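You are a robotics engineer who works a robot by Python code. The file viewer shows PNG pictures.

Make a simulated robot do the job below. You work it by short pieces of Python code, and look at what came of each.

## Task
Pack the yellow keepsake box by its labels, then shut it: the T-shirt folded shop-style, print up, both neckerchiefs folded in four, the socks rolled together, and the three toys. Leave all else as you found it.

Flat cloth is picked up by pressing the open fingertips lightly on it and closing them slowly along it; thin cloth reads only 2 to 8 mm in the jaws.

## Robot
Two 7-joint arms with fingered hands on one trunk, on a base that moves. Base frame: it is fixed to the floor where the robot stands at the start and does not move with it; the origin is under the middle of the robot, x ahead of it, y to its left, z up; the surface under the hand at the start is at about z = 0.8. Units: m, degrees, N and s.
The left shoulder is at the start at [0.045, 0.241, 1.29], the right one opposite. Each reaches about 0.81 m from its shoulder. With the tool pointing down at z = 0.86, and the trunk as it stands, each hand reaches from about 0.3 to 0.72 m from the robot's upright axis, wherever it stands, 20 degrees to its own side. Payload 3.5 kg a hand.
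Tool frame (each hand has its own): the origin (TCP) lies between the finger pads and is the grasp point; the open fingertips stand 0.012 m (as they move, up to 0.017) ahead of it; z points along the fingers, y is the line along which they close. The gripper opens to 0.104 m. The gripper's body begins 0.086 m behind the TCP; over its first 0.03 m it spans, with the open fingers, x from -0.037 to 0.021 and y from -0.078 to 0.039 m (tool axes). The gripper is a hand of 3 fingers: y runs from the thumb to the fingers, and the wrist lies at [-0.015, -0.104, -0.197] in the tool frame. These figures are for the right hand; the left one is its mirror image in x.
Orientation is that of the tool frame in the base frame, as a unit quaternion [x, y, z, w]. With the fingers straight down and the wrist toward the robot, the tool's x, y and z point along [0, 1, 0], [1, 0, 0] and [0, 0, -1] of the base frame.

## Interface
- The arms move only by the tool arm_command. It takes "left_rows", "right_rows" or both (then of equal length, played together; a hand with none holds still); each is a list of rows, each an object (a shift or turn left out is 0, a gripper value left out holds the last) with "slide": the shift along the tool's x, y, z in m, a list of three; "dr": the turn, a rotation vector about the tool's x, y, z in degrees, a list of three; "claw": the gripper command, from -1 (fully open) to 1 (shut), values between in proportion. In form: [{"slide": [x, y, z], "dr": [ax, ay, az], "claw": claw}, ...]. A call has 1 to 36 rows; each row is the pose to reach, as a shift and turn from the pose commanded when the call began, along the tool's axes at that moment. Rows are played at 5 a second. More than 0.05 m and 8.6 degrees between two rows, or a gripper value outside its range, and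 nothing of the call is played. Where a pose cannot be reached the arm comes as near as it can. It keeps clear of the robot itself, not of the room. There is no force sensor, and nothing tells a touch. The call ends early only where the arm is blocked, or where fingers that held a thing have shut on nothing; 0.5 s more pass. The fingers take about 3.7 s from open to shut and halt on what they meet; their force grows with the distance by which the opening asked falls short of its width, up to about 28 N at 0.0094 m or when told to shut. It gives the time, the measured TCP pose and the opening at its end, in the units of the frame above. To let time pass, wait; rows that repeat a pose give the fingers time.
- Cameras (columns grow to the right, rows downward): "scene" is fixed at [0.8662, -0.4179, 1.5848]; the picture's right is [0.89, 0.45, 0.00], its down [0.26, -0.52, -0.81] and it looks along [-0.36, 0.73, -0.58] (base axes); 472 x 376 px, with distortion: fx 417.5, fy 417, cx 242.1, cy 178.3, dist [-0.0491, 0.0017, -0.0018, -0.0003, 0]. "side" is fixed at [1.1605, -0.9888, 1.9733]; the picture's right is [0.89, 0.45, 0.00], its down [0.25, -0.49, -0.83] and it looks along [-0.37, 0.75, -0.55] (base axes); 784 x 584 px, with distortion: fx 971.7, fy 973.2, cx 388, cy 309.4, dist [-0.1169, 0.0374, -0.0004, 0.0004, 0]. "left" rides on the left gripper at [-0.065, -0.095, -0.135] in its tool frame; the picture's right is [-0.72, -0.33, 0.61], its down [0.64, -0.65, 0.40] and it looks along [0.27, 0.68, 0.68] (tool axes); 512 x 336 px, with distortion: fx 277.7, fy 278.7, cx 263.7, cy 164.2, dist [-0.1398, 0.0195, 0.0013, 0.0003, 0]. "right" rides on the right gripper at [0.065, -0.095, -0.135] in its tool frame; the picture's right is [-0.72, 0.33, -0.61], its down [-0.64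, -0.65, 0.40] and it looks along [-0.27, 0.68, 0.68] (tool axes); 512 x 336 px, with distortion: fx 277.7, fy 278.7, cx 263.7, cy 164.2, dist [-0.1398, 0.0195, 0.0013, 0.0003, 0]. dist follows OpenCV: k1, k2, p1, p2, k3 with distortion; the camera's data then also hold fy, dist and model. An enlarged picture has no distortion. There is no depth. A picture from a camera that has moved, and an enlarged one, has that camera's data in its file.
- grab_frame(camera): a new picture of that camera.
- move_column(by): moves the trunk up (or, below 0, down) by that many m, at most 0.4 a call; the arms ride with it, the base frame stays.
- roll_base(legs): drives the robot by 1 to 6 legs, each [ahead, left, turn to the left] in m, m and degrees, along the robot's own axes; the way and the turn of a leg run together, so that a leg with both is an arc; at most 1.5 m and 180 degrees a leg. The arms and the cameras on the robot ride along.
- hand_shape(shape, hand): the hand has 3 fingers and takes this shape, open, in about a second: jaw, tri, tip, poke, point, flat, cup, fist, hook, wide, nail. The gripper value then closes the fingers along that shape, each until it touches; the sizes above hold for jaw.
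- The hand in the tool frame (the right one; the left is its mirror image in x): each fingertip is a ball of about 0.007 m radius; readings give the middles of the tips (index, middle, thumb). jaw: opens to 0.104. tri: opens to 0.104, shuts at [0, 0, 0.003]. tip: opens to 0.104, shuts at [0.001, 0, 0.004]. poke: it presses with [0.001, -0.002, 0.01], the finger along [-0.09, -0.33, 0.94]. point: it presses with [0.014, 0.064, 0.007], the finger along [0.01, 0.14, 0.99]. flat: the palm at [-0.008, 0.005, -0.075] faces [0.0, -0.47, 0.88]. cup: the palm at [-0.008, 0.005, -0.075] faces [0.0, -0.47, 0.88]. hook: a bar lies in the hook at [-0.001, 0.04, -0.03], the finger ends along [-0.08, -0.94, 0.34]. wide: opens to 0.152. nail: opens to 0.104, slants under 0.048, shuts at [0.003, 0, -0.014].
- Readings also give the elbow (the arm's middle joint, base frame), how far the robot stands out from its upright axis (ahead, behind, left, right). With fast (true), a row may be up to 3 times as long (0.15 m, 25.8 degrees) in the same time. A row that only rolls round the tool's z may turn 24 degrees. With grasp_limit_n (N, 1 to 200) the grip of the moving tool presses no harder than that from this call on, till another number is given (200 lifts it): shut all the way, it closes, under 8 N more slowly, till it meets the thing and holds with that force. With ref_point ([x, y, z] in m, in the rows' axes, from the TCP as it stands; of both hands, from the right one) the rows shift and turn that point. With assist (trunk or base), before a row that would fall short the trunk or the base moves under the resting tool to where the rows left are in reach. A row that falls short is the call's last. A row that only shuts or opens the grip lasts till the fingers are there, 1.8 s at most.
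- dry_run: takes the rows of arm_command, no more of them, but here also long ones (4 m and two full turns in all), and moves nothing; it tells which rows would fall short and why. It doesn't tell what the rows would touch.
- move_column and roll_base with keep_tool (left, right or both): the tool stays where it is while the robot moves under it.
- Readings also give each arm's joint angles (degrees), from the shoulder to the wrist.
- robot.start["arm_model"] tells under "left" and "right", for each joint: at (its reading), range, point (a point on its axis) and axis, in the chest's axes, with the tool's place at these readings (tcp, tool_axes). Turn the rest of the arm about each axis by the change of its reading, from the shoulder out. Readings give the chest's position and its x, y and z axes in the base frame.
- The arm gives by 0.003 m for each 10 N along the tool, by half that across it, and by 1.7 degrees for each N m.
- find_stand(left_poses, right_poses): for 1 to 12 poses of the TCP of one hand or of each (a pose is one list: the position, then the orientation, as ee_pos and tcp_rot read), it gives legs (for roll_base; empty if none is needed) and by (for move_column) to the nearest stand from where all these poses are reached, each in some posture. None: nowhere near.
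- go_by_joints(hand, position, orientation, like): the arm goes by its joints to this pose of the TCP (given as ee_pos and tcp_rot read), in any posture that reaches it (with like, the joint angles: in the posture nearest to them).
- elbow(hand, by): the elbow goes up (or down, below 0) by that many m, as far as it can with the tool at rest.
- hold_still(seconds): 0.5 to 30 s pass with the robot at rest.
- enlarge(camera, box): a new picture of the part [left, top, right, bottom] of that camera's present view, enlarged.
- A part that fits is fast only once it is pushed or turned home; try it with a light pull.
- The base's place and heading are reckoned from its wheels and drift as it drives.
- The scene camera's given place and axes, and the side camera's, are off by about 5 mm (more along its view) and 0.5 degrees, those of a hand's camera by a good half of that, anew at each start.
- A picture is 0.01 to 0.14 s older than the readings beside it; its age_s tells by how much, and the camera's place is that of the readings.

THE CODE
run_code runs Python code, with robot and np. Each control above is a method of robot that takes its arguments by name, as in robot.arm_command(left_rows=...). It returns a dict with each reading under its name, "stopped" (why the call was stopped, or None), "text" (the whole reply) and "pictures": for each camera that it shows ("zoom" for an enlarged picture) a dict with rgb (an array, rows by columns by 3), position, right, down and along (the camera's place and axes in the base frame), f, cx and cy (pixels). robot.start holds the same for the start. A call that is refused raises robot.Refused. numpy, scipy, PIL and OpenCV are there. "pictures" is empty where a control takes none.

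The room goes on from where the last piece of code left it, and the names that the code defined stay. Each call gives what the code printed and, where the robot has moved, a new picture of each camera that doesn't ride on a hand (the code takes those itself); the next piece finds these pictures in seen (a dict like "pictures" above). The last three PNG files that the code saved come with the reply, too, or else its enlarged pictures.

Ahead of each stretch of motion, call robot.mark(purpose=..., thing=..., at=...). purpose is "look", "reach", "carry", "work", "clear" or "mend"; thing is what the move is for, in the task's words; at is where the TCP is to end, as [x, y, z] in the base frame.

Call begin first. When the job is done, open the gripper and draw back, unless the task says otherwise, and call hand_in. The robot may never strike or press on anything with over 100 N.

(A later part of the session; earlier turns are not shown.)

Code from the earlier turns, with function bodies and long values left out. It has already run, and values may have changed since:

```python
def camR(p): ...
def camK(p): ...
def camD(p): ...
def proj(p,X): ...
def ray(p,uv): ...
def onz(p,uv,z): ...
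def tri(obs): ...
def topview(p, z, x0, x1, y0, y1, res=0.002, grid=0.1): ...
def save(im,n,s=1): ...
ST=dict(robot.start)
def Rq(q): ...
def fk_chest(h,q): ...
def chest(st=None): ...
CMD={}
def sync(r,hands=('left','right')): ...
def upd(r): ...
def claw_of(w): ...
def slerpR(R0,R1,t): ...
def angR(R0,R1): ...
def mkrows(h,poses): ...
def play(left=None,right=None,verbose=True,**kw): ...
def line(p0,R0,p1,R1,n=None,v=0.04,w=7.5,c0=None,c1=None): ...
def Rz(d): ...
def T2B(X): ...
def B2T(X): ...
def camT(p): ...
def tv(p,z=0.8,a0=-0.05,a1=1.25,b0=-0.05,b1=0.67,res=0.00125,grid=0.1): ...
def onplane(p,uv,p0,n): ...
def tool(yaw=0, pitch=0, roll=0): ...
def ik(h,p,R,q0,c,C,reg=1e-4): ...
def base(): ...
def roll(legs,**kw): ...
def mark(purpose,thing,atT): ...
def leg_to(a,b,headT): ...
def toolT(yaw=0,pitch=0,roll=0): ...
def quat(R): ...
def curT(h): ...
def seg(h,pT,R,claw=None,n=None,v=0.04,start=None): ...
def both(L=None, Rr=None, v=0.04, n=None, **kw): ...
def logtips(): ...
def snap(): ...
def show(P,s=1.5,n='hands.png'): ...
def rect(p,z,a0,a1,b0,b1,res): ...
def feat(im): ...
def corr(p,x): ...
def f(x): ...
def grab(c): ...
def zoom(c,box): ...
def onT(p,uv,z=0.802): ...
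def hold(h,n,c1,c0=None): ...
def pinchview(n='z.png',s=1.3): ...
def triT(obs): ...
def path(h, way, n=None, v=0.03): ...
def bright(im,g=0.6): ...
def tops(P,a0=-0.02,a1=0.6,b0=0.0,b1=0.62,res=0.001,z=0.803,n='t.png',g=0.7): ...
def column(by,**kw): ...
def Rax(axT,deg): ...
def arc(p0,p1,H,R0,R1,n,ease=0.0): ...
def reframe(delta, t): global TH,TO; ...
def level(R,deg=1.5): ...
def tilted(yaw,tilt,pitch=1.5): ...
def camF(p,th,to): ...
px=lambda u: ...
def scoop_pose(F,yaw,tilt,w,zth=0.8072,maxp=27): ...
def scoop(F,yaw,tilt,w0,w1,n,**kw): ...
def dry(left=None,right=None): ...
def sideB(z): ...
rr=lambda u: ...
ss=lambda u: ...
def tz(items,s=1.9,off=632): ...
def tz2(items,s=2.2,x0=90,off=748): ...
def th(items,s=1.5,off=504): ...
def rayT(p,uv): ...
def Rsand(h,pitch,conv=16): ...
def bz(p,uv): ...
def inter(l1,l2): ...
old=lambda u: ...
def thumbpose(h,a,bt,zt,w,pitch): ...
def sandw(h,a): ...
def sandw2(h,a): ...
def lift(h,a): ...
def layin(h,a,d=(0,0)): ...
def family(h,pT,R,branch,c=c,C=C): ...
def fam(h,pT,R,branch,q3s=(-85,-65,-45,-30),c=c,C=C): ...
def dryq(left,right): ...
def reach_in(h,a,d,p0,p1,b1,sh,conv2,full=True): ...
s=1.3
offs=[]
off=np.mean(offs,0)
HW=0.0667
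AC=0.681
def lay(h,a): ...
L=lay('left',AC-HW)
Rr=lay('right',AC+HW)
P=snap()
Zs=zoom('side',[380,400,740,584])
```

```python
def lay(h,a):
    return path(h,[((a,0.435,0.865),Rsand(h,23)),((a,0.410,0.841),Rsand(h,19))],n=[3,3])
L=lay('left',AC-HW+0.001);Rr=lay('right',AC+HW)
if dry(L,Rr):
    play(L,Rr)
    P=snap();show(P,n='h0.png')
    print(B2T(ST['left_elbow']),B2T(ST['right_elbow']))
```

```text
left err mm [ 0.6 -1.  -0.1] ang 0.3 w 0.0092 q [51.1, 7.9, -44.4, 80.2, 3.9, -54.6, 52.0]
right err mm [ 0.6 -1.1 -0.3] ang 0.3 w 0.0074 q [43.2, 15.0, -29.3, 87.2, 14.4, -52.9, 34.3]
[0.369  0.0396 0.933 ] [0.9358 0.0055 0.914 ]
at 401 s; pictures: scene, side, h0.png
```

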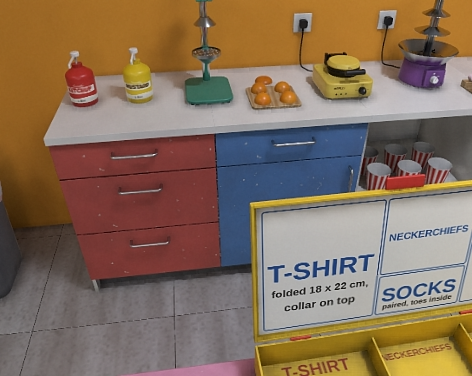

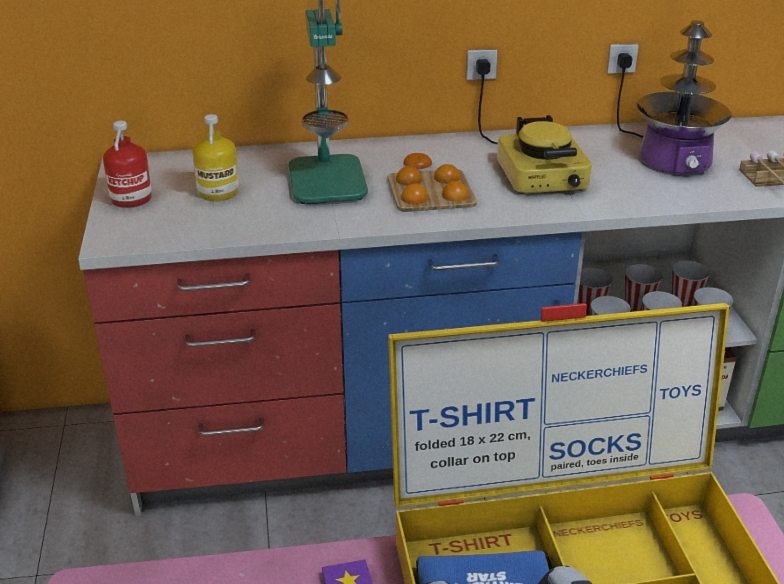

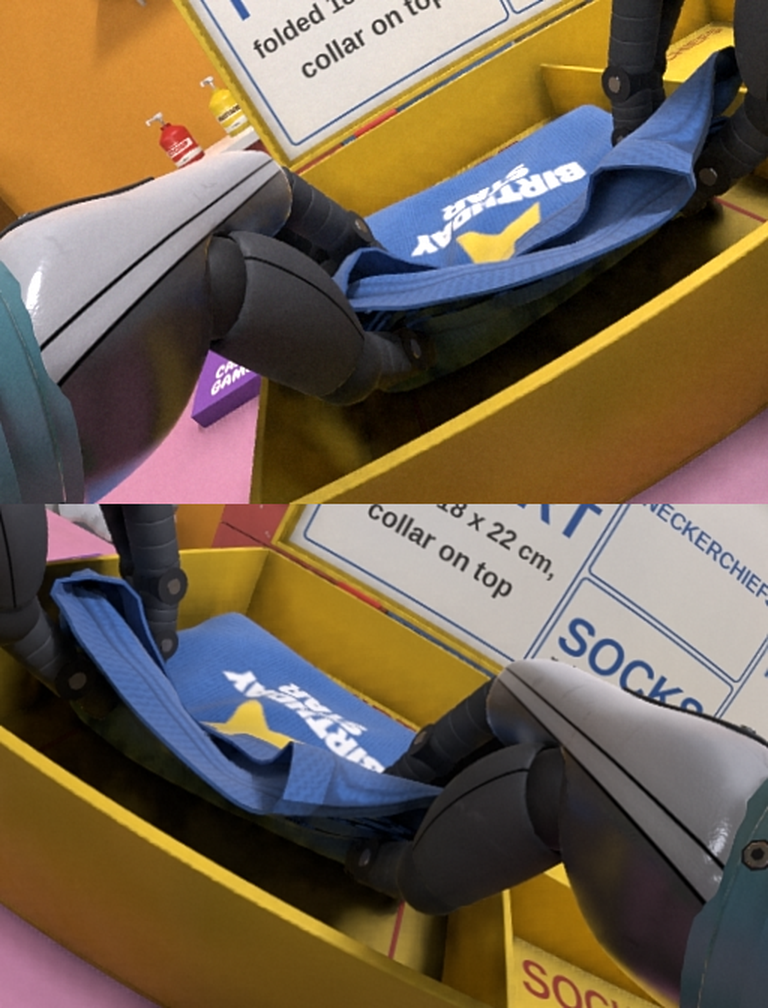

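```python
print(onT(P['left'],np.array([(400,455),(700,265)])/1.5,0.873) if False else [onT(P['left'],np.array([u])/1.5,0.873)[0].round(3) for u in((400,452),(700,262))],[onT(P['right'],np.array([u])/1.5,0.873)[0].round(3) for u in((100,815-504),(350,980-504))])
c=claw_of(0.036)
def rel(h,a):
    return hold(h,2,c,c)+path(h,[((a,0.396,0.855),Rsand(h,19),c),((a,0.378,0.88),Rsand(h,19),c),((a,0.365,0.93),Rsand(h,17),c)],n=[2,2,3])
L=rel('left',AC-HW+0.001);Rr=rel('right',AC+HW)
if dry(L,Rr):
    mark('clear','T-shirt',(0.615,0.365,0.93))
    play(L,Rr)
P=snap();show(P)
```

```text
[array([0.615, 0.331, 0.873]), array([0.695, 0.334, 0.873])] [array([0.681, 0.325, 0.873]), array([0.744, 0.32 , 0.873])]
left err mm [ 0.5 -0.7  0.4] ang 0.1 w 0.0352 q [56.2, 12.1, -45.6, 99.1, 10.6, -75.2, 55.0]
right err mm [ 0.4 -0.8  0.1] ang 0.1 w 0.0366 q [45.8, 17.3, -26.8, 105.9, 17.4, -74.4, 37.3]
at 408 s; pictures: scene, side, hands.png
```

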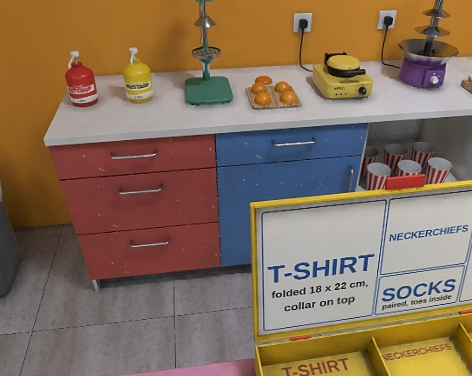

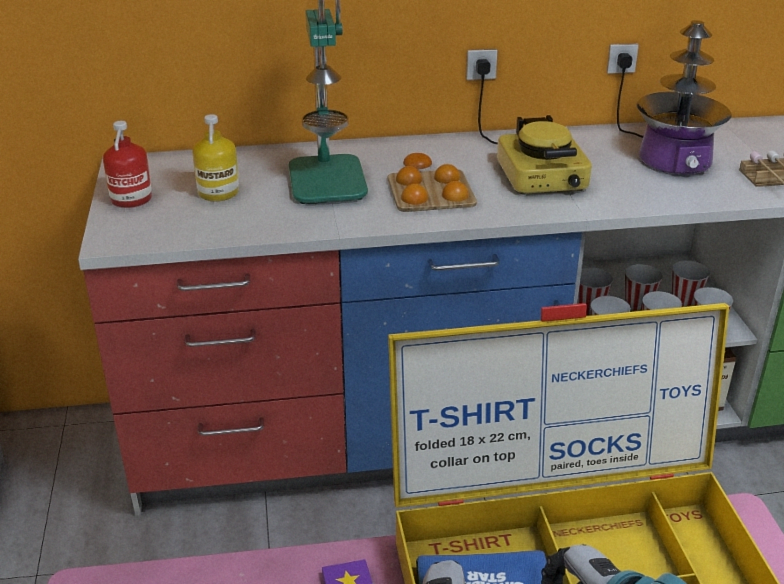

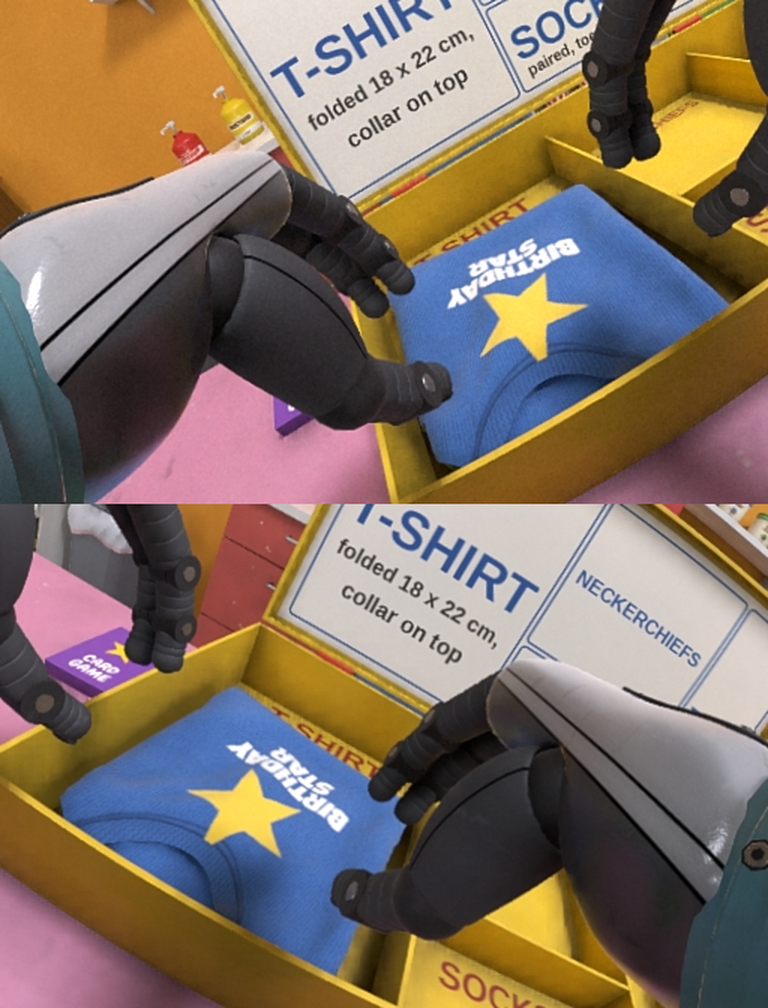

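```python
RLs=tilted(35,8,-6);RRs=tilted(145,-8,-6)
L=path('left',[((0.56,0.33,1.01),slerpR(CMD['left'][1],RLs,0.45)),((0.44,0.22,1.02),RLs)],n=[5,6])
Rr=path('right',[((0.77,0.33,1.01),slerpR(CMD['right'][1],RRs,0.45)),((0.80,0.22,1.02),RRs)],n=[5,6])
print(dry(L,Rr))
```

```text
True
at 408 s; pictures: scene, side
```

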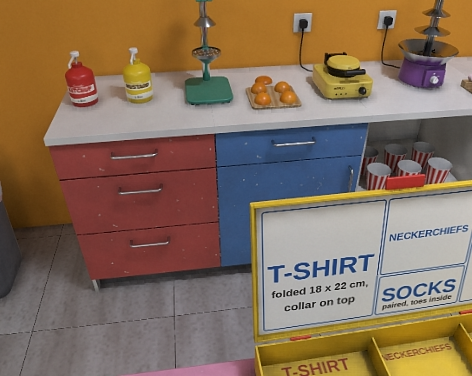

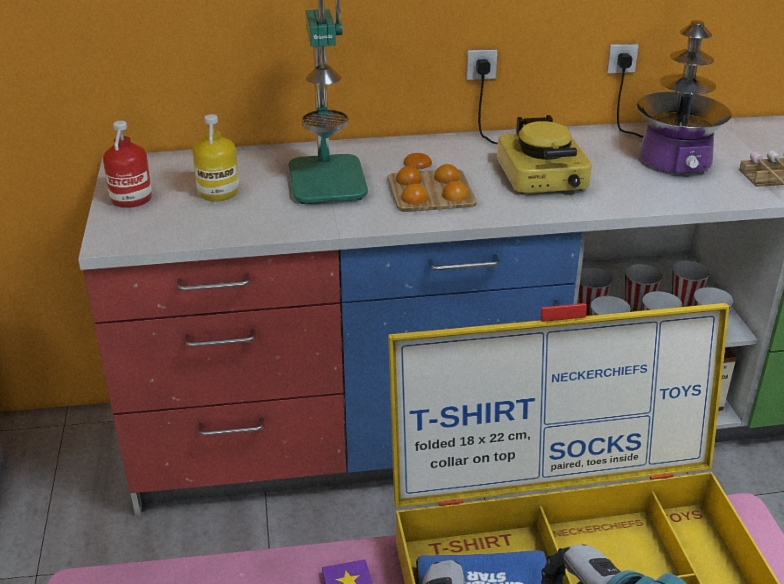

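```python
mark('reach','green neckerchief',(0.44,0.22,1.02))
play(L[:6],Rr[:6])
P1=snap();tops(P1,0.5,1.15,0.25,0.68,res=0.001,z=0.822,n='t1.png')
play(L[6:],Rr[6:])
P=snap();show(P);tops(P,0.35,1.0,-0.02,0.42,res=0.0009,z=0.806)
```

```text
left err mm [ 0.2 -0.9  0.3] ang 0.1 w 0.0355 q [69.7, 25.2, -39.5, 107.1, 47.4, -89.8, 23.3]
right err mm [ 0.8 -0.8  0.6] ang 0.1 w 0.0366 q [62.8, 25.5, -26.7, 108.2, 47.4, -94.5, 12.8]
left err mm [ 0.5 -1.3 -0.5] ang 0.2 w 0.0355 q [68.9, 41.8, -32.4, 119.5, 72.8, -100.8, 1.7]
right err mm [ 0.5 -0.8 -0.4] ang 0.4 w 0.0366 q [71.0, 38.3, -35.6, 119.1, 70.7, -101.1, 4.2]
at 411 s; pictures: scene, side, t1.png, hands.png, t.png
```

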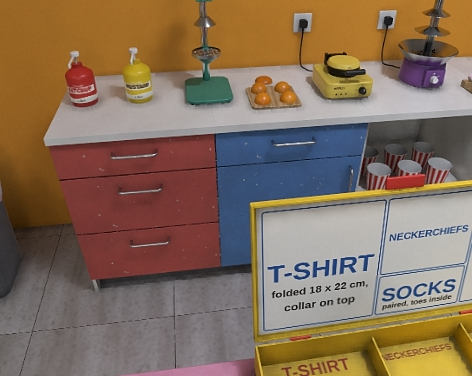

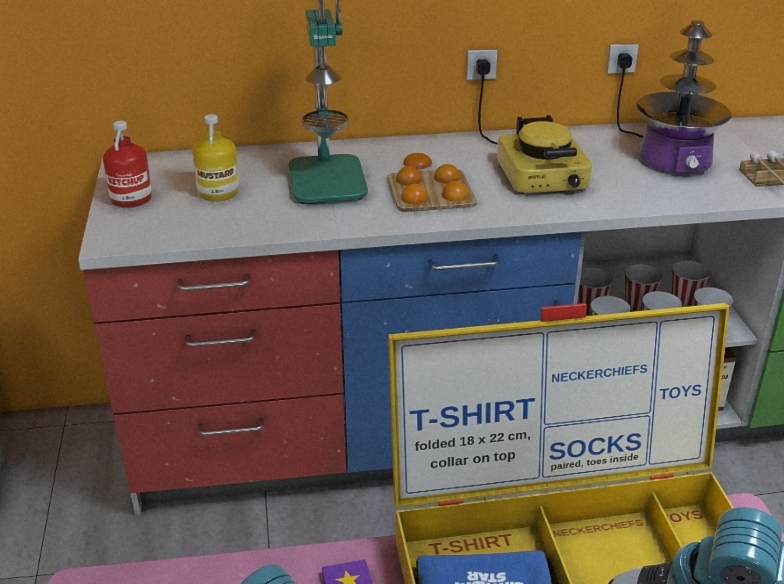

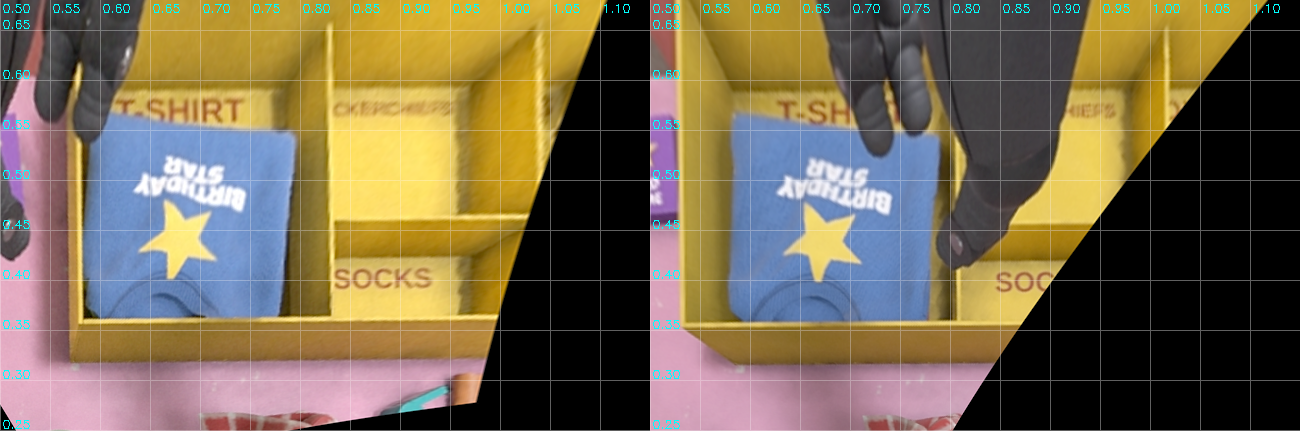

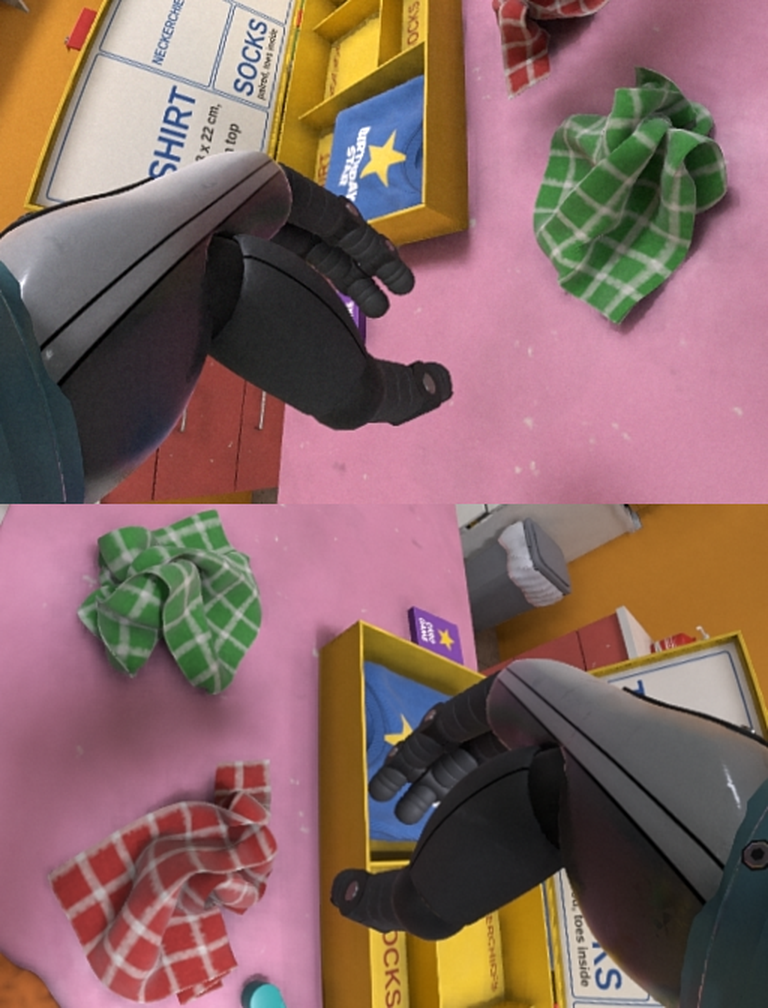

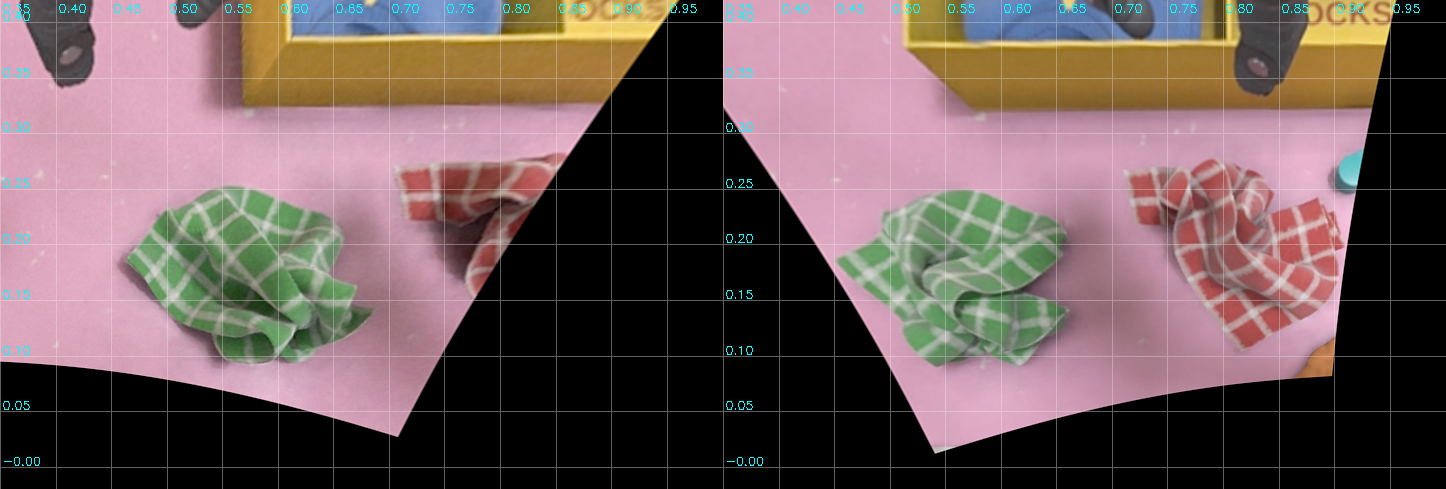

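```python
Za=zoom('left',[335,35,505,225]);Zb=zoom('right',[35,0,195,140])
save(bright(np.hstack([Za['rgb'][:,90:430],Zb['rgb'][:,90:430]]),0.7),'z.png',2.2)
```

```text
at 411 s; pictures: z.png
```

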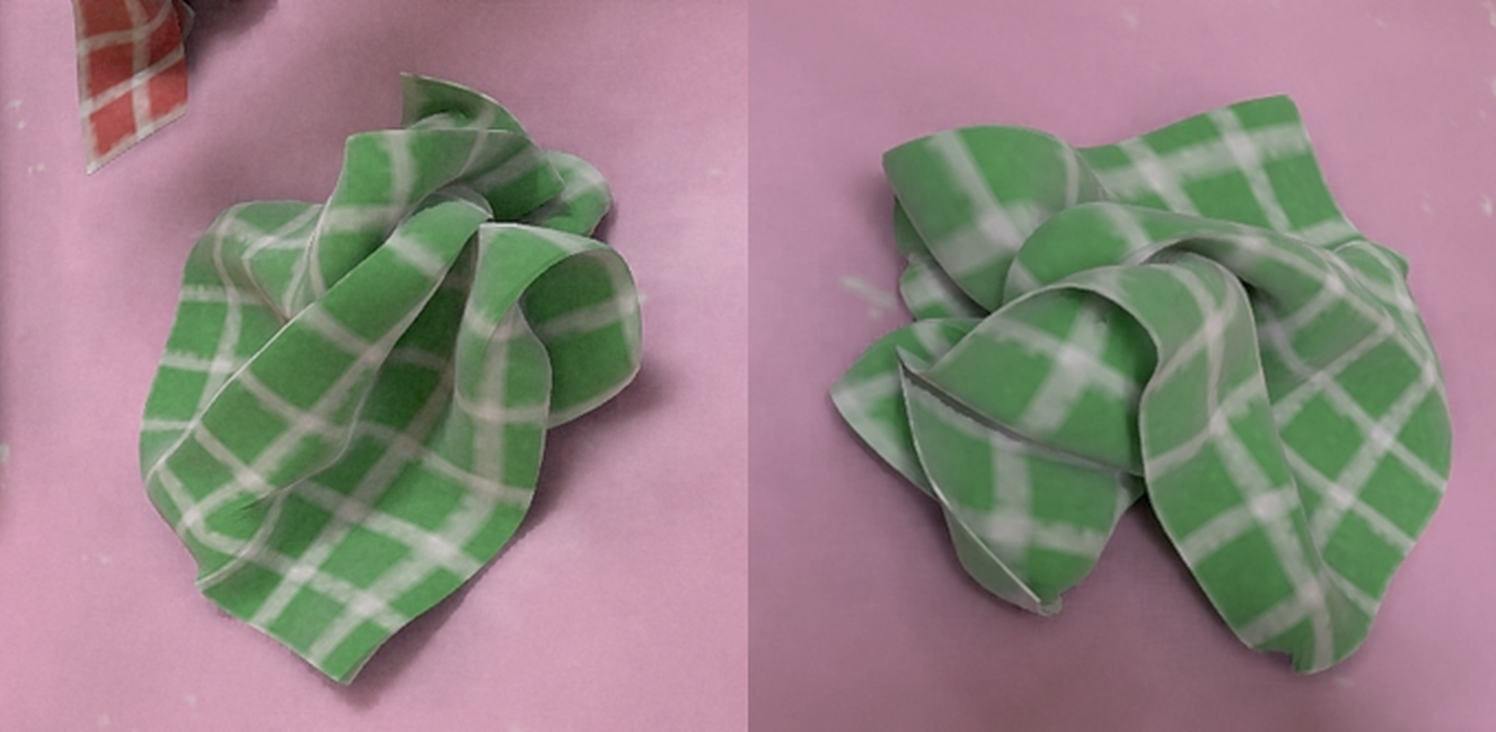

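```python
tz2([('A',(345,685),(1292,95)),('B',(403,75),(1055,610)),('cross1',(360,610),(1243,148)),('e1',(200,585),(1405,270)),('loop',(630,385),(885,155)),('C',(345,137),(1140,475)),('pk',(490,228),(1010,290))])
Zr=zoom('right',[20,160,200,336]);save(bright(Zr['rgb'],0.7),'z.png',2.2)
```

```text
A [0.461 0.184 0.816] 0.0009
B [0.67  0.141 0.828] 0.0009
cross1 [0.486 0.176 0.811] 0.0017
e1 [0.501 0.23  0.808] 0.0006
loop [0.546 0.095 0.812] 0.0038
C [0.638 0.154 0.85 ] 0.002
pk [0.594 0.121 0.842] 0.0013
at 411 s; pictures: z.png
```

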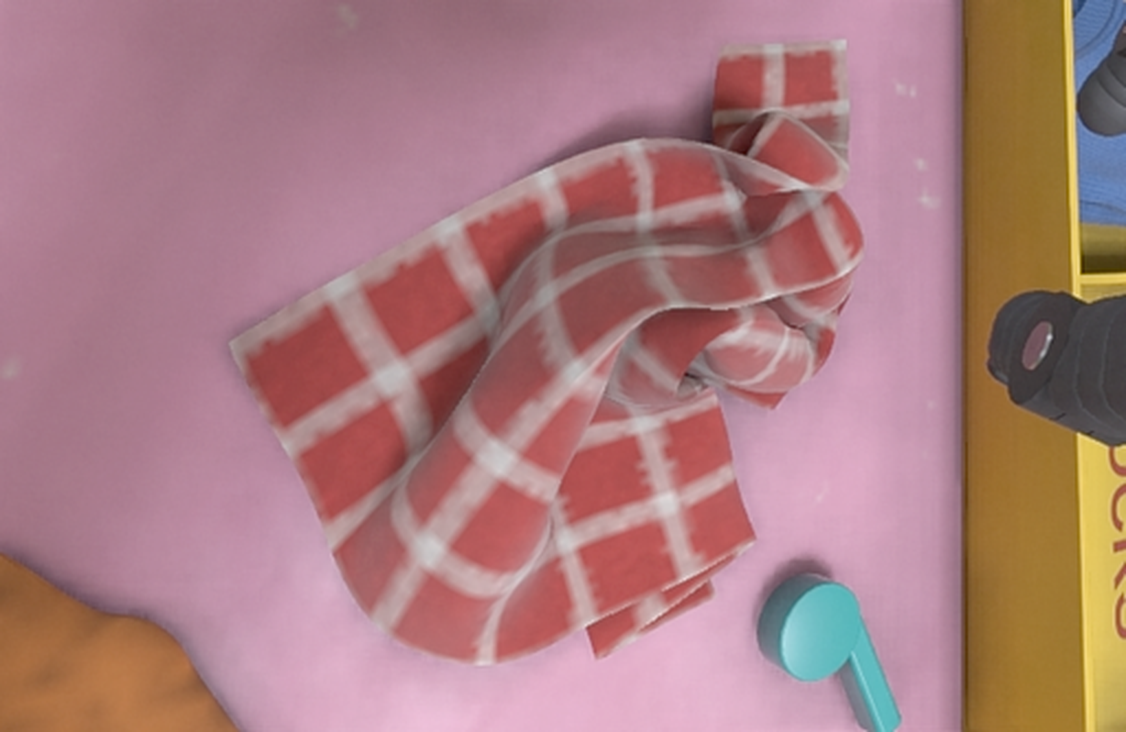

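```python
RL=tilted(0,8,1.5);c=claw_of(0.028)
L=path('left',[((0.462,0.183,0.87),RL,c),((0.469,0.183,0.8112),RL,c)],n=[6,4])
if dry(L,None):
    mark('reach','green neckerchief corner',(0.469,0.183,0.811))
    play(L)
    z0=zoom('left',[190,150,380,290])
    play(hold('left',7,1.0),grasp_limit_n=8)
    z1=zoom('left',[190,150,380,290])
    save(bright(np.hstack([z0['rgb'],z1['rgb']]),0.7),'z.png',1.3)
```

```text
left err mm [ 1.4 -0.7  1.4] ang 0.1 w 0.0281 q [37.4, 44.3, -35.9, 112.0, 76.6, -72.9, -51.0]
left err mm [ 1.3 -0.5 -0.1] ang 0.1 w 0.0159 q [37.3, 44.2, -35.9, 111.9, 76.6, -72.8, -51.2]
at 416 s; pictures: scene, side, z.png
```

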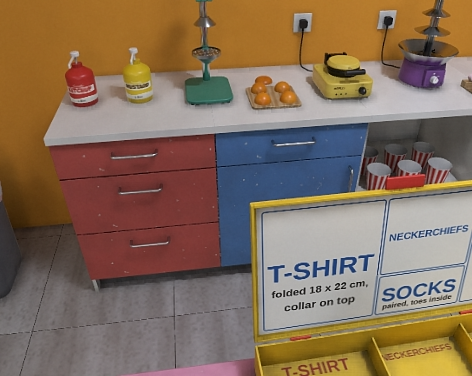

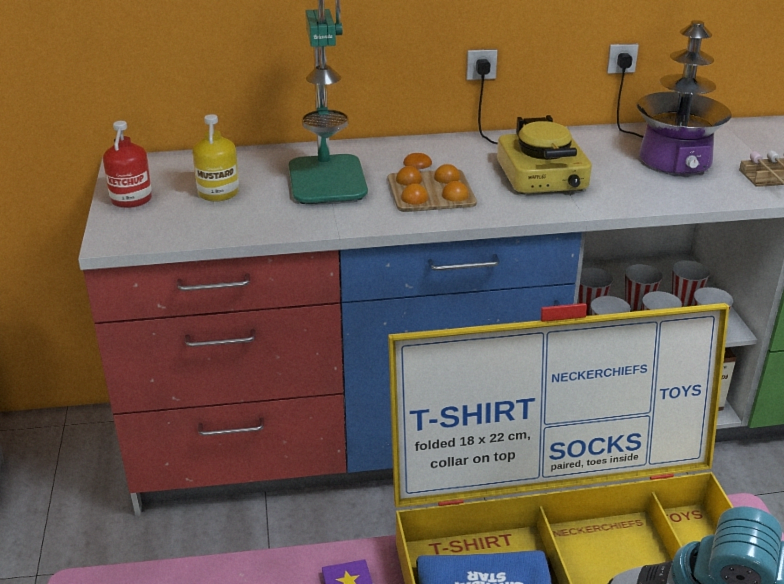

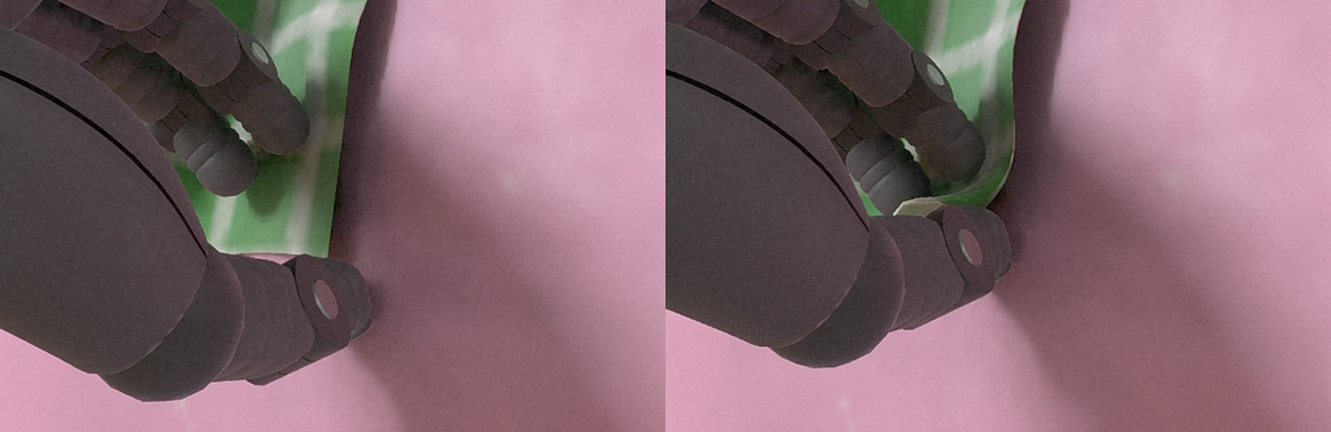

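```python
L=path('left',[((0.469,0.183,0.8135),RL,1.0)],n=[2]);L+=[L[-1]]*3
play(L,grasp_limit_n=8);logtips()
z1=zoom('left',[190,150,380,290]);save(bright(z1['rgb'],0.6),'z.png',1.5)
```

```text
left err mm [ 1.1 -0.8  0.3] ang 0.1 w 0.0141 q [37.5, 44.4, -35.8, 112.2, 76.8, -73.0, -50.9]
left 1.0 0.0141 [[-0.0052, 0.011, 0.0032], [0.0115, 0.0134, 0.003], [-0.001, -0.0105, 0.0021]]
right 0.31 0.0366 [[0.0064, 0.0254, 0.0042], [-0.0105, 0.0251, 0.0038], [0.0, -0.0254, 0.0035]]
at 418 s; pictures: scene, side, z.png
```

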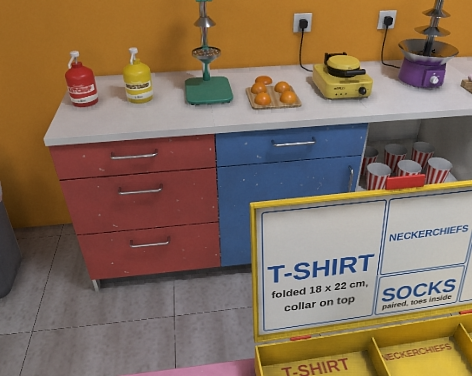

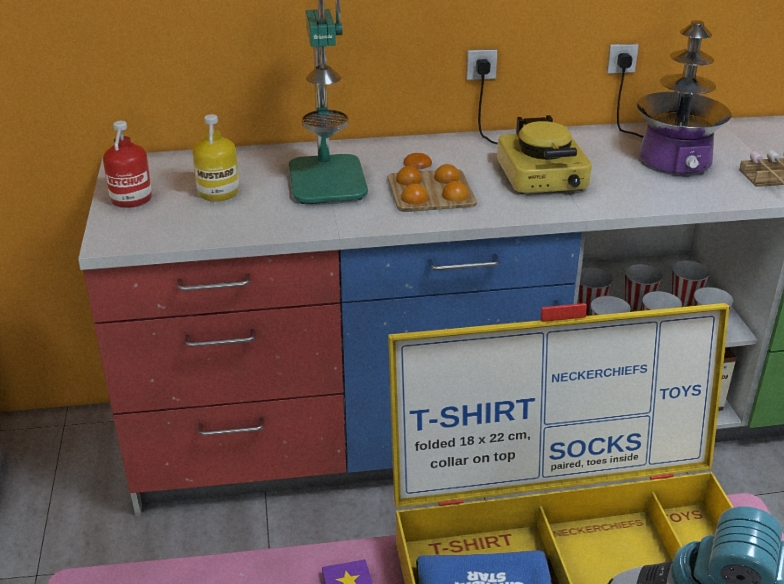

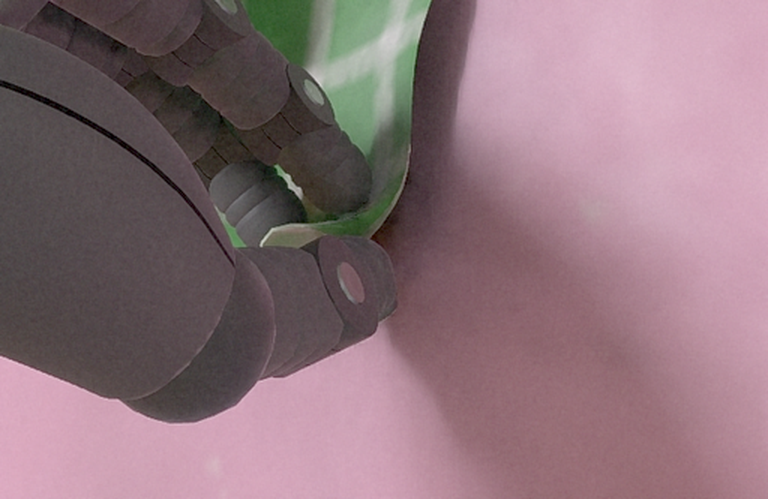

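```python
mark('work','green neckerchief: lift by a corner to shake it out',(0.50,0.17,1.15))
L=path('left',[((0.472,0.183,0.87),RL,1.0)],n=[4])
play(L,grasp_limit_n=8);logtips()
P=snap();show(P)
```

```text
STOPPED stopped in row 4 (left hand): the held thing left the tool; the commanded pose is now the measured one
clock: 418.8
left_ee_pos: [0.8182, -0.3991, 0.8701]
left_tcp_rot: [0.452, 0.889, 0.043, -0.056]
left_gripper_width: 0.0
left_shape: jaw
left_fingertips: [[-0.0061, 0.0056, 0.0049], [0.0115, 0.0051, 0.0039], [0.0004, -0.0071, 0.0032]]
left_joint angles: [43.6, 44.9, -33.9, 116.6, 80.4, -78.9, -44.2]
left_elbow: [0.714, -0.737, 0.972]
right_ee_pos: [1.0598, -0.1752, 1.0198]
right_tcp_rot: [0.708, -0.701, -0.015, -0.085]
right_gripper_width: 0.0366
right_shape: jaw
right_fingertips: [[0.0064, 0.0254, 0.0042], [-0.0105, 0.0251, 0.0038], [0.0, -0.0254, 0.0035]]
right_joint angles: [71.0, 38.2, -35.5, 119.0, 70.7, -101.0, 4.2]
right_elbow: [1.357, -0.166, 1.047]
left joints allow a turn about the tool's z of: [170.0, -130.0]
trunk travel left (down, up): [-0.244, 0.51]
robot x, y, heading: [1.2051, -0.6613, 126.0]
stands out: [0.53, 0.24, 0.52, 0.49]
chest position: [1.1679, -0.6089, 1.1503]
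chest axes: [[-0.5792, 0.7959, -0.1764], [-0.8085, -0.5885, 0.0], [-0.1038, 0.1426, 0.9843]]
stopped in row 4 (left hand): the held thing left the tool; the commanded pose is now the measured one
left 1.0 0.0 [[-0.0061, 0.0056, 0.0049], [0.0115, 0.0051, 0.0039], [0.0004, -0.0071, 0.0032]]
right 0.31 0.0366 [[0.0064, 0.0254, 0.0042], [-0.0105, 0.0251, 0.0038], [0.0, -0.0254, 0.0035]]
at 420 s; pictures: scene, side, hands.png
```

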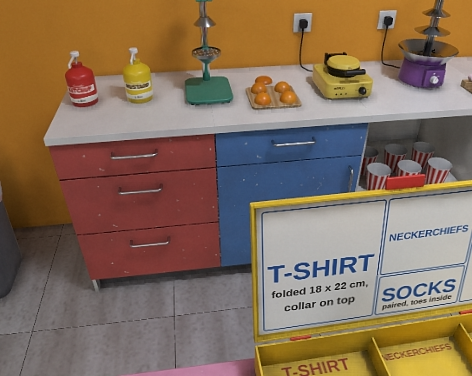

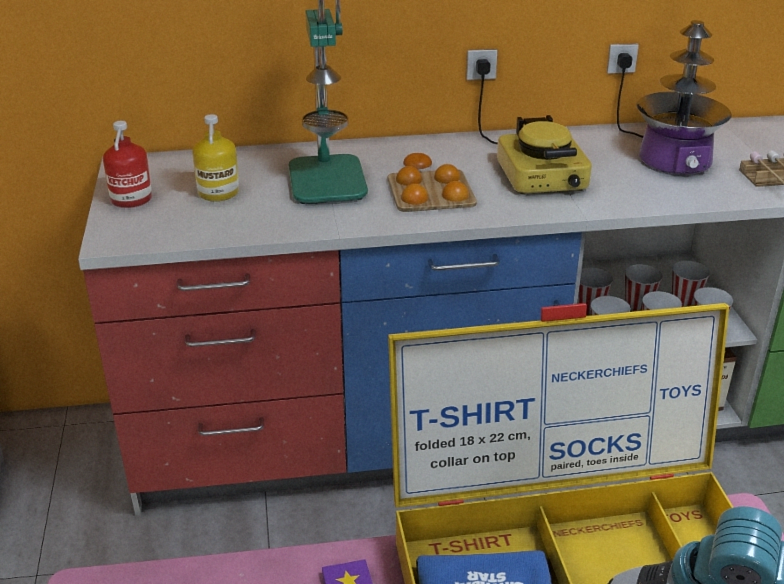

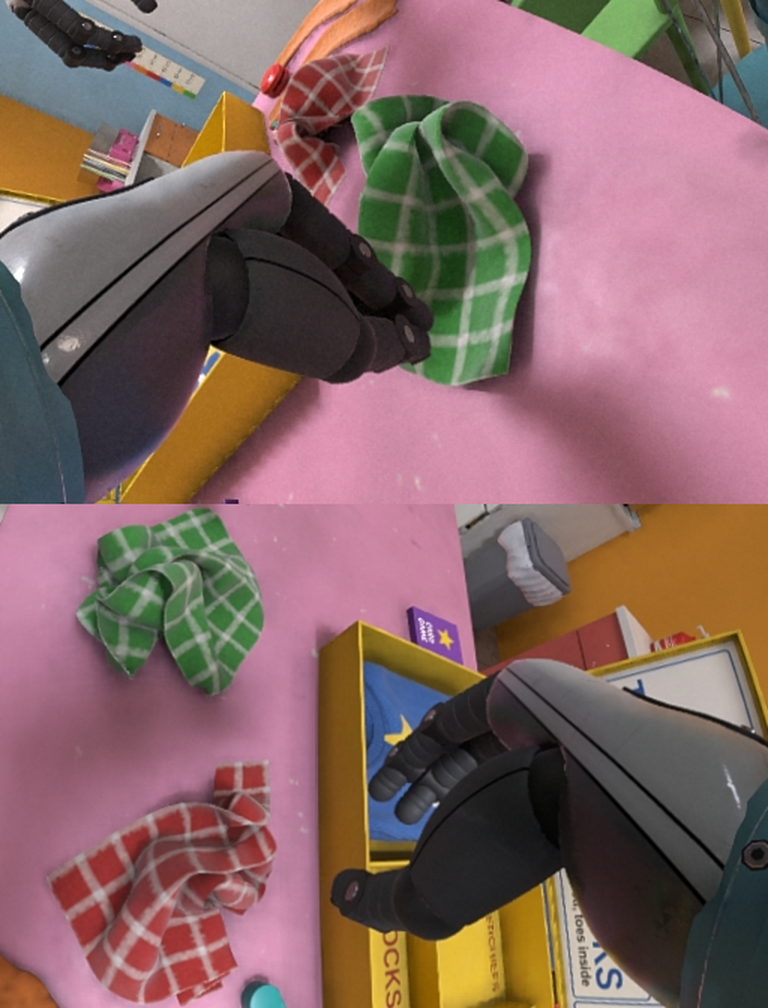

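```python
Za=zoom('left',[230,150,400,290]);save(bright(Za['rgb'],0.7),'z.png',1.6)
for z in(0.802,0.81,0.816): print(onT(P['left'],np.array([(507,375),(452,385),(530,260),(485,343)])/1.5,z).round(3).tolist())
tops(P,0.4,0.72,0.04,0.3,res=0.0005,z=0.81)
```

```text
[[0.46, 0.182, 0.802], [0.475, 0.214, 0.802], [0.501, 0.137, 0.802], [0.482, 0.184, 0.802]]
[[0.456, 0.178, 0.81], [0.471, 0.209, 0.81], [0.495, 0.135, 0.81], [0.477, 0.18, 0.81]]
[[0.453, 0.176, 0.816], [0.468, 0.205, 0.816], [0.491, 0.134, 0.816], [0.474, 0.177, 0.816]]
at 422 s; pictures: z.png, t.png
```

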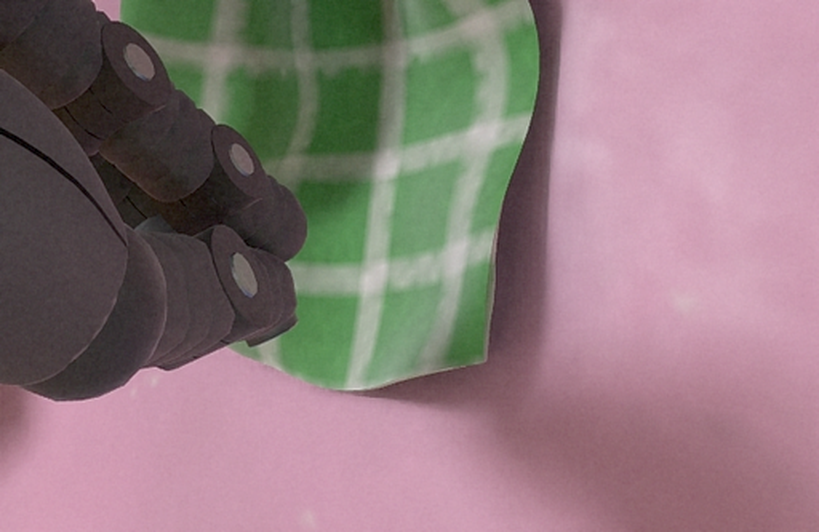

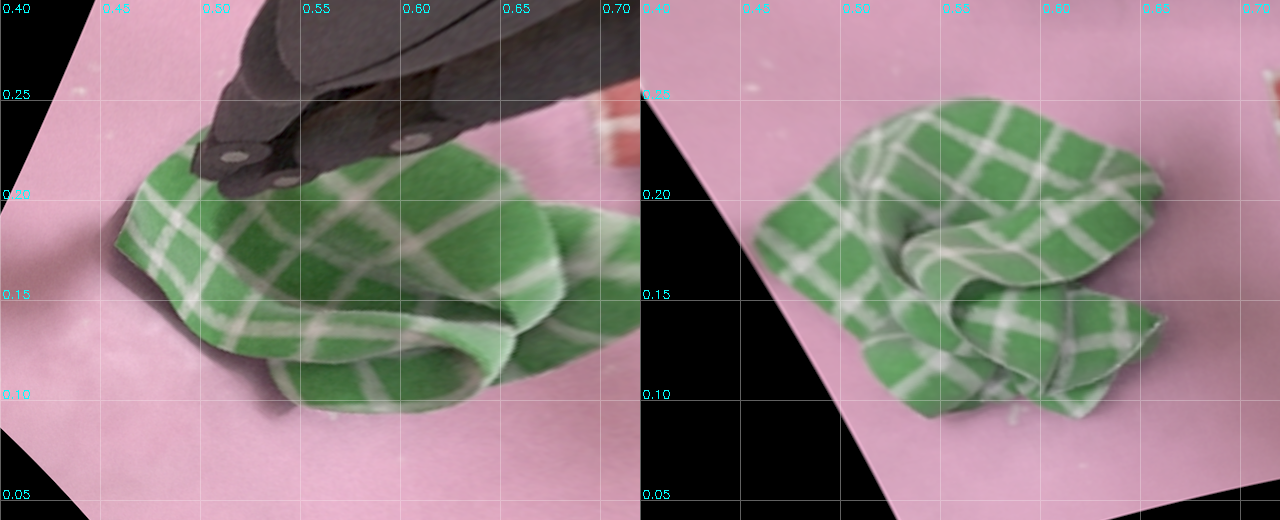

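```python
RL=tilted(2,8,1.5);c=claw_of(0.046)
L=path('left',[((0.475,0.180,0.84),RL,c),((0.476,0.180,0.8118),RL,c)],n=[5,3])
mark('mend','green neckerchief corner',(0.476,0.18,0.812))
play(L)
z0=zoom('left',[190,150,380,290])
play(hold('left',10,1.0),grasp_limit_n=10)
z1=zoom('left',[190,150,380,290]);logtips()
save(bright(np.hstack([z0['rgb'],z1['rgb']]),0.7),'z.png',1.3)
```

```text
left err mm [ 0.4 -0.3  0.3] ang 0.2 w 0.047 q [37.2, 43.9, -36.5, 113.5, 74.4, -72.1, -47.6]
left err mm [ 0.5  0.  -0.2] ang 0.3 w 0.0148 q [37.1, 43.9, -36.5, 113.4, 74.5, -72.0, -47.7]
left 1.0 0.0148 [[-0.0057, 0.0096, 0.0015], [0.0113, 0.014, 0.0031], [-0.0011, -0.0072, 0.0014]]
right 0.31 0.0366 [[0.0064, 0.0254, 0.0042], [-0.0105, 0.0251, 0.0038], [0.0, -0.0254, 0.0035]]
at 428 s; pictures: scene, side, z.png
```

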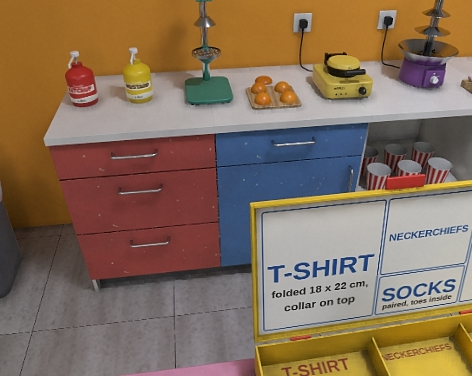

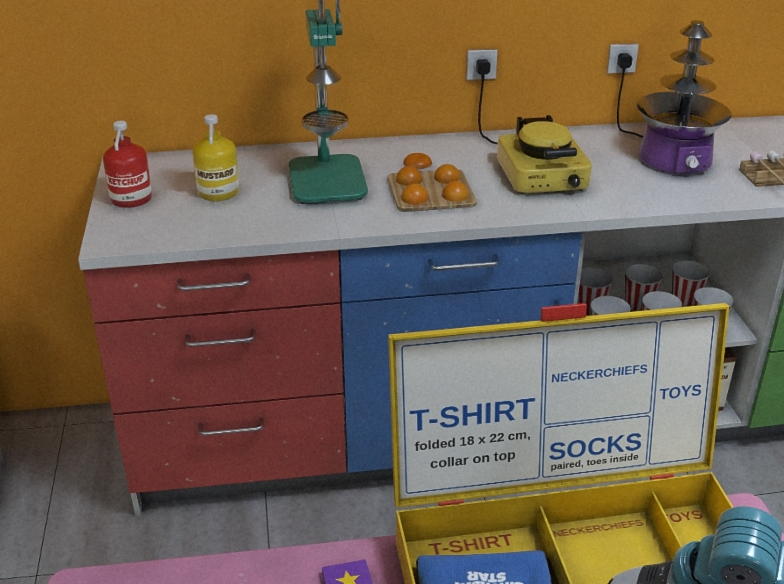

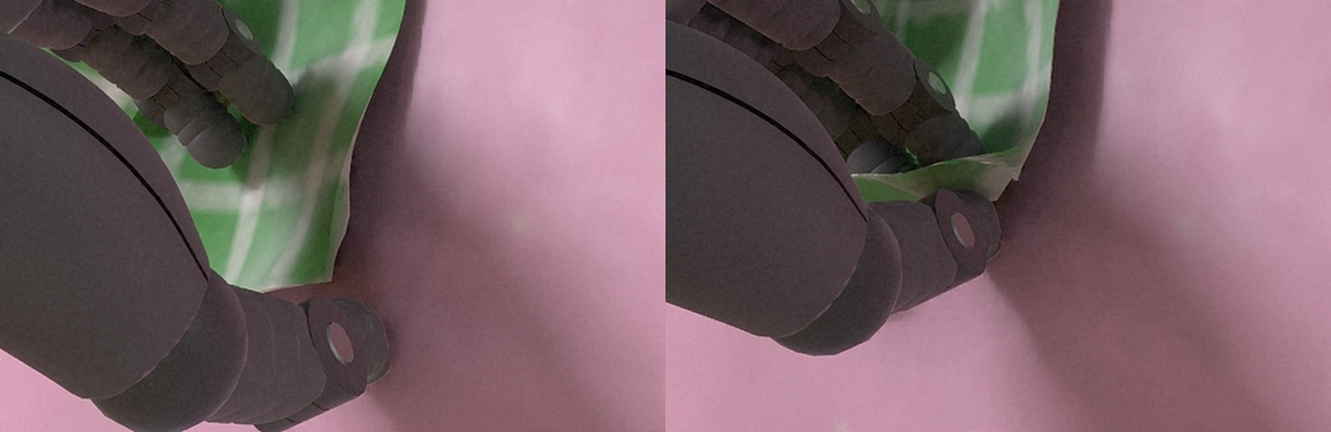

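```python
mark('work','green neckerchief: lift by a corner to shake it out',(0.50,0.17,1.15))
L=path('left',[((0.476,0.180,0.822),RL,1.0),((0.482,0.180,0.87),RL,1.0)],n=[3,3])
play(L,grasp_limit_n=10);logtips()
P=snap();show(P)
```

```text
left err mm [0.2 0.3 0.4] ang 0.3 w 0.0063 q [43.7, 44.0, -34.8, 118.0, 77.9, -78.3, -40.4]
left 1.0 0.0063 [[-0.0062, 0.0089, 0.0035], [0.0106, 0.0105, 0.0026], [-0.0015, -0.0063, 0.0017]]
right 0.31 0.0366 [[0.0064, 0.0254, 0.0042], [-0.0105, 0.0251, 0.0038], [0.0, -0.0254, 0.0035]]
at 430 s; pictures: scene, side, hands.png
```

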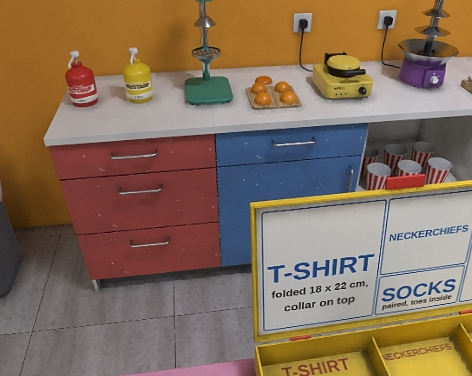

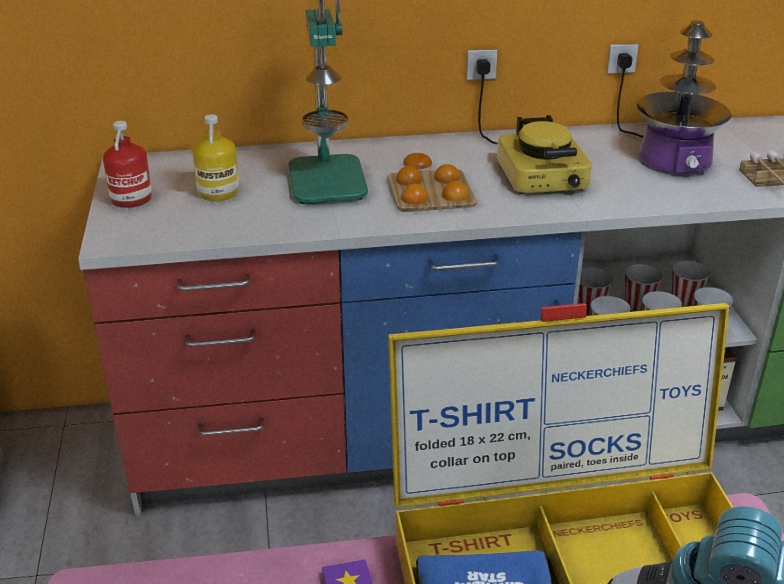

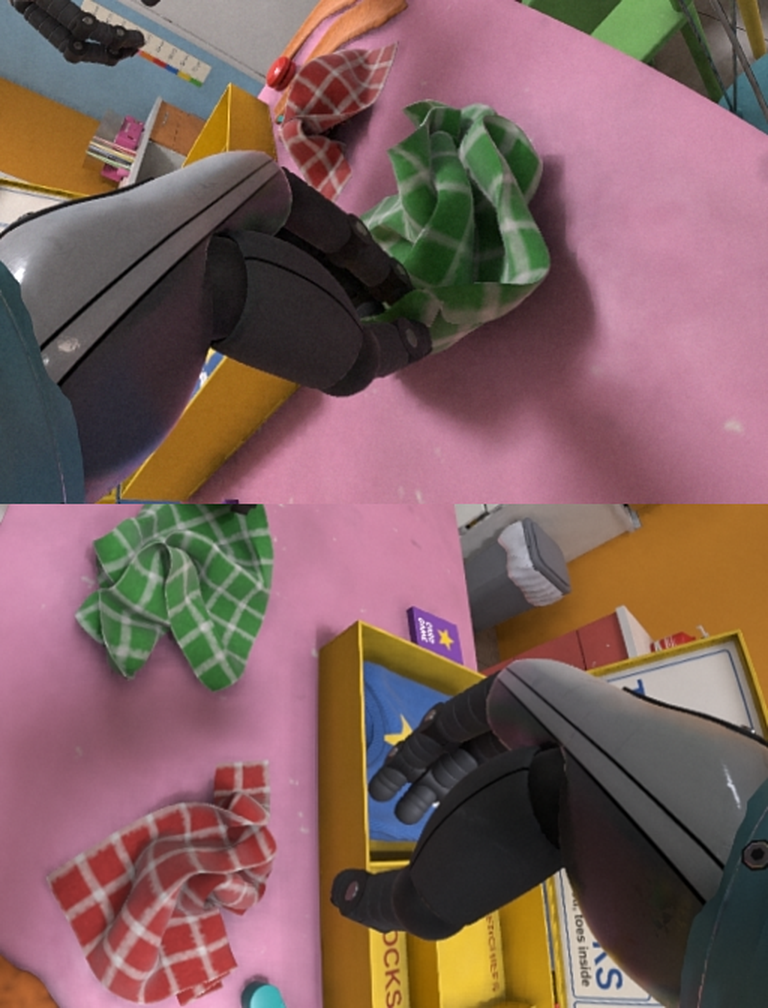

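```python
CAMT={}
for h in('left','right'):
    p=P[h];Rt=p['eeR'];CAMT[h]=dict(pos=Rt.T@(p['position']-p['ee']),right=Rt.T@np.array(p['right']),down=Rt.T@np.array(p['down']),along=Rt.T@np.array(p['along']))
def virt(h,pT,R):
    p=dict(P[h]);k=CAMT[h]
    p['position']=T2B(pT)+R@k['pos']
    for n_ in('right','down','along'):p[n_]=R@k[n_]
    return p
def vproj(h,pT,R,pts): return np.array(proj(virt(h,pT,R),np.array([T2B(x) for x in pts]))).round(0).astype(int).tolist()
pts=[(0.50,0.2,z) for z in(0.81,0.9,1.0,1.1,1.18)]
for pT,R in (((0.76,0.24,0.93),tilted(150,-8,25)),((0.72,0.26,0.95),tilted(145,-8,20)),((0.70,0.24,0.93),tilted(135,0,20)),((0.70,0.22,0.93),tilted(130,0,30))):
    print(vproj('right',pT,R,pts),B2T(virt('right',pT,R)['position']).round(2))
for R in(tilted(30,8,30),tilted(30,8,10),tilted(30,-10,10),tilted(30,20,10)):
    print(vproj('left',(0.5,0.2,1.18),R,pts))
```

```text
[[116, 84], [163, 36], [225, -22], [297, -80], [356, -123]] [0.85 0.1  1.  ]
code160:9: RuntimeWarning: invalid value encountered in cast
  def vproj(h,pT,R,pts): return np.array(proj(virt(h,pT,R),np.array([T2B(x) for x in pts]))).round(0).astype(int).tolist()
[[84, 87], [129, 32], [198, -41], [286, -119], [-9223372036854775808, -9223372036854775808]] [0.79 0.12 1.03]
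[[79, 113], [117, 46], [180, -47], [266, -151], [-9223372036854775808, -9223372036854775808]] [0.75 0.1  1.02]
[[62, 134], [107, 66], [173, -22], [254, -109], [321, -176]] [0.75 0.06 1.  ]
[[521, 382], [486, 360], [435, 328], [358, 278], [270, 219]]
[[459, 295], [437, 286], [402, 273], [345, 250], [270, 219]]
[[393, 335], [379, 322], [357, 302], [320, 267], [270, 219]]
[[501, 260], [474, 256], [430, 249], [359, 236], [270, 219]]
at 430 s; pictures: none, as the robot has not moved
```

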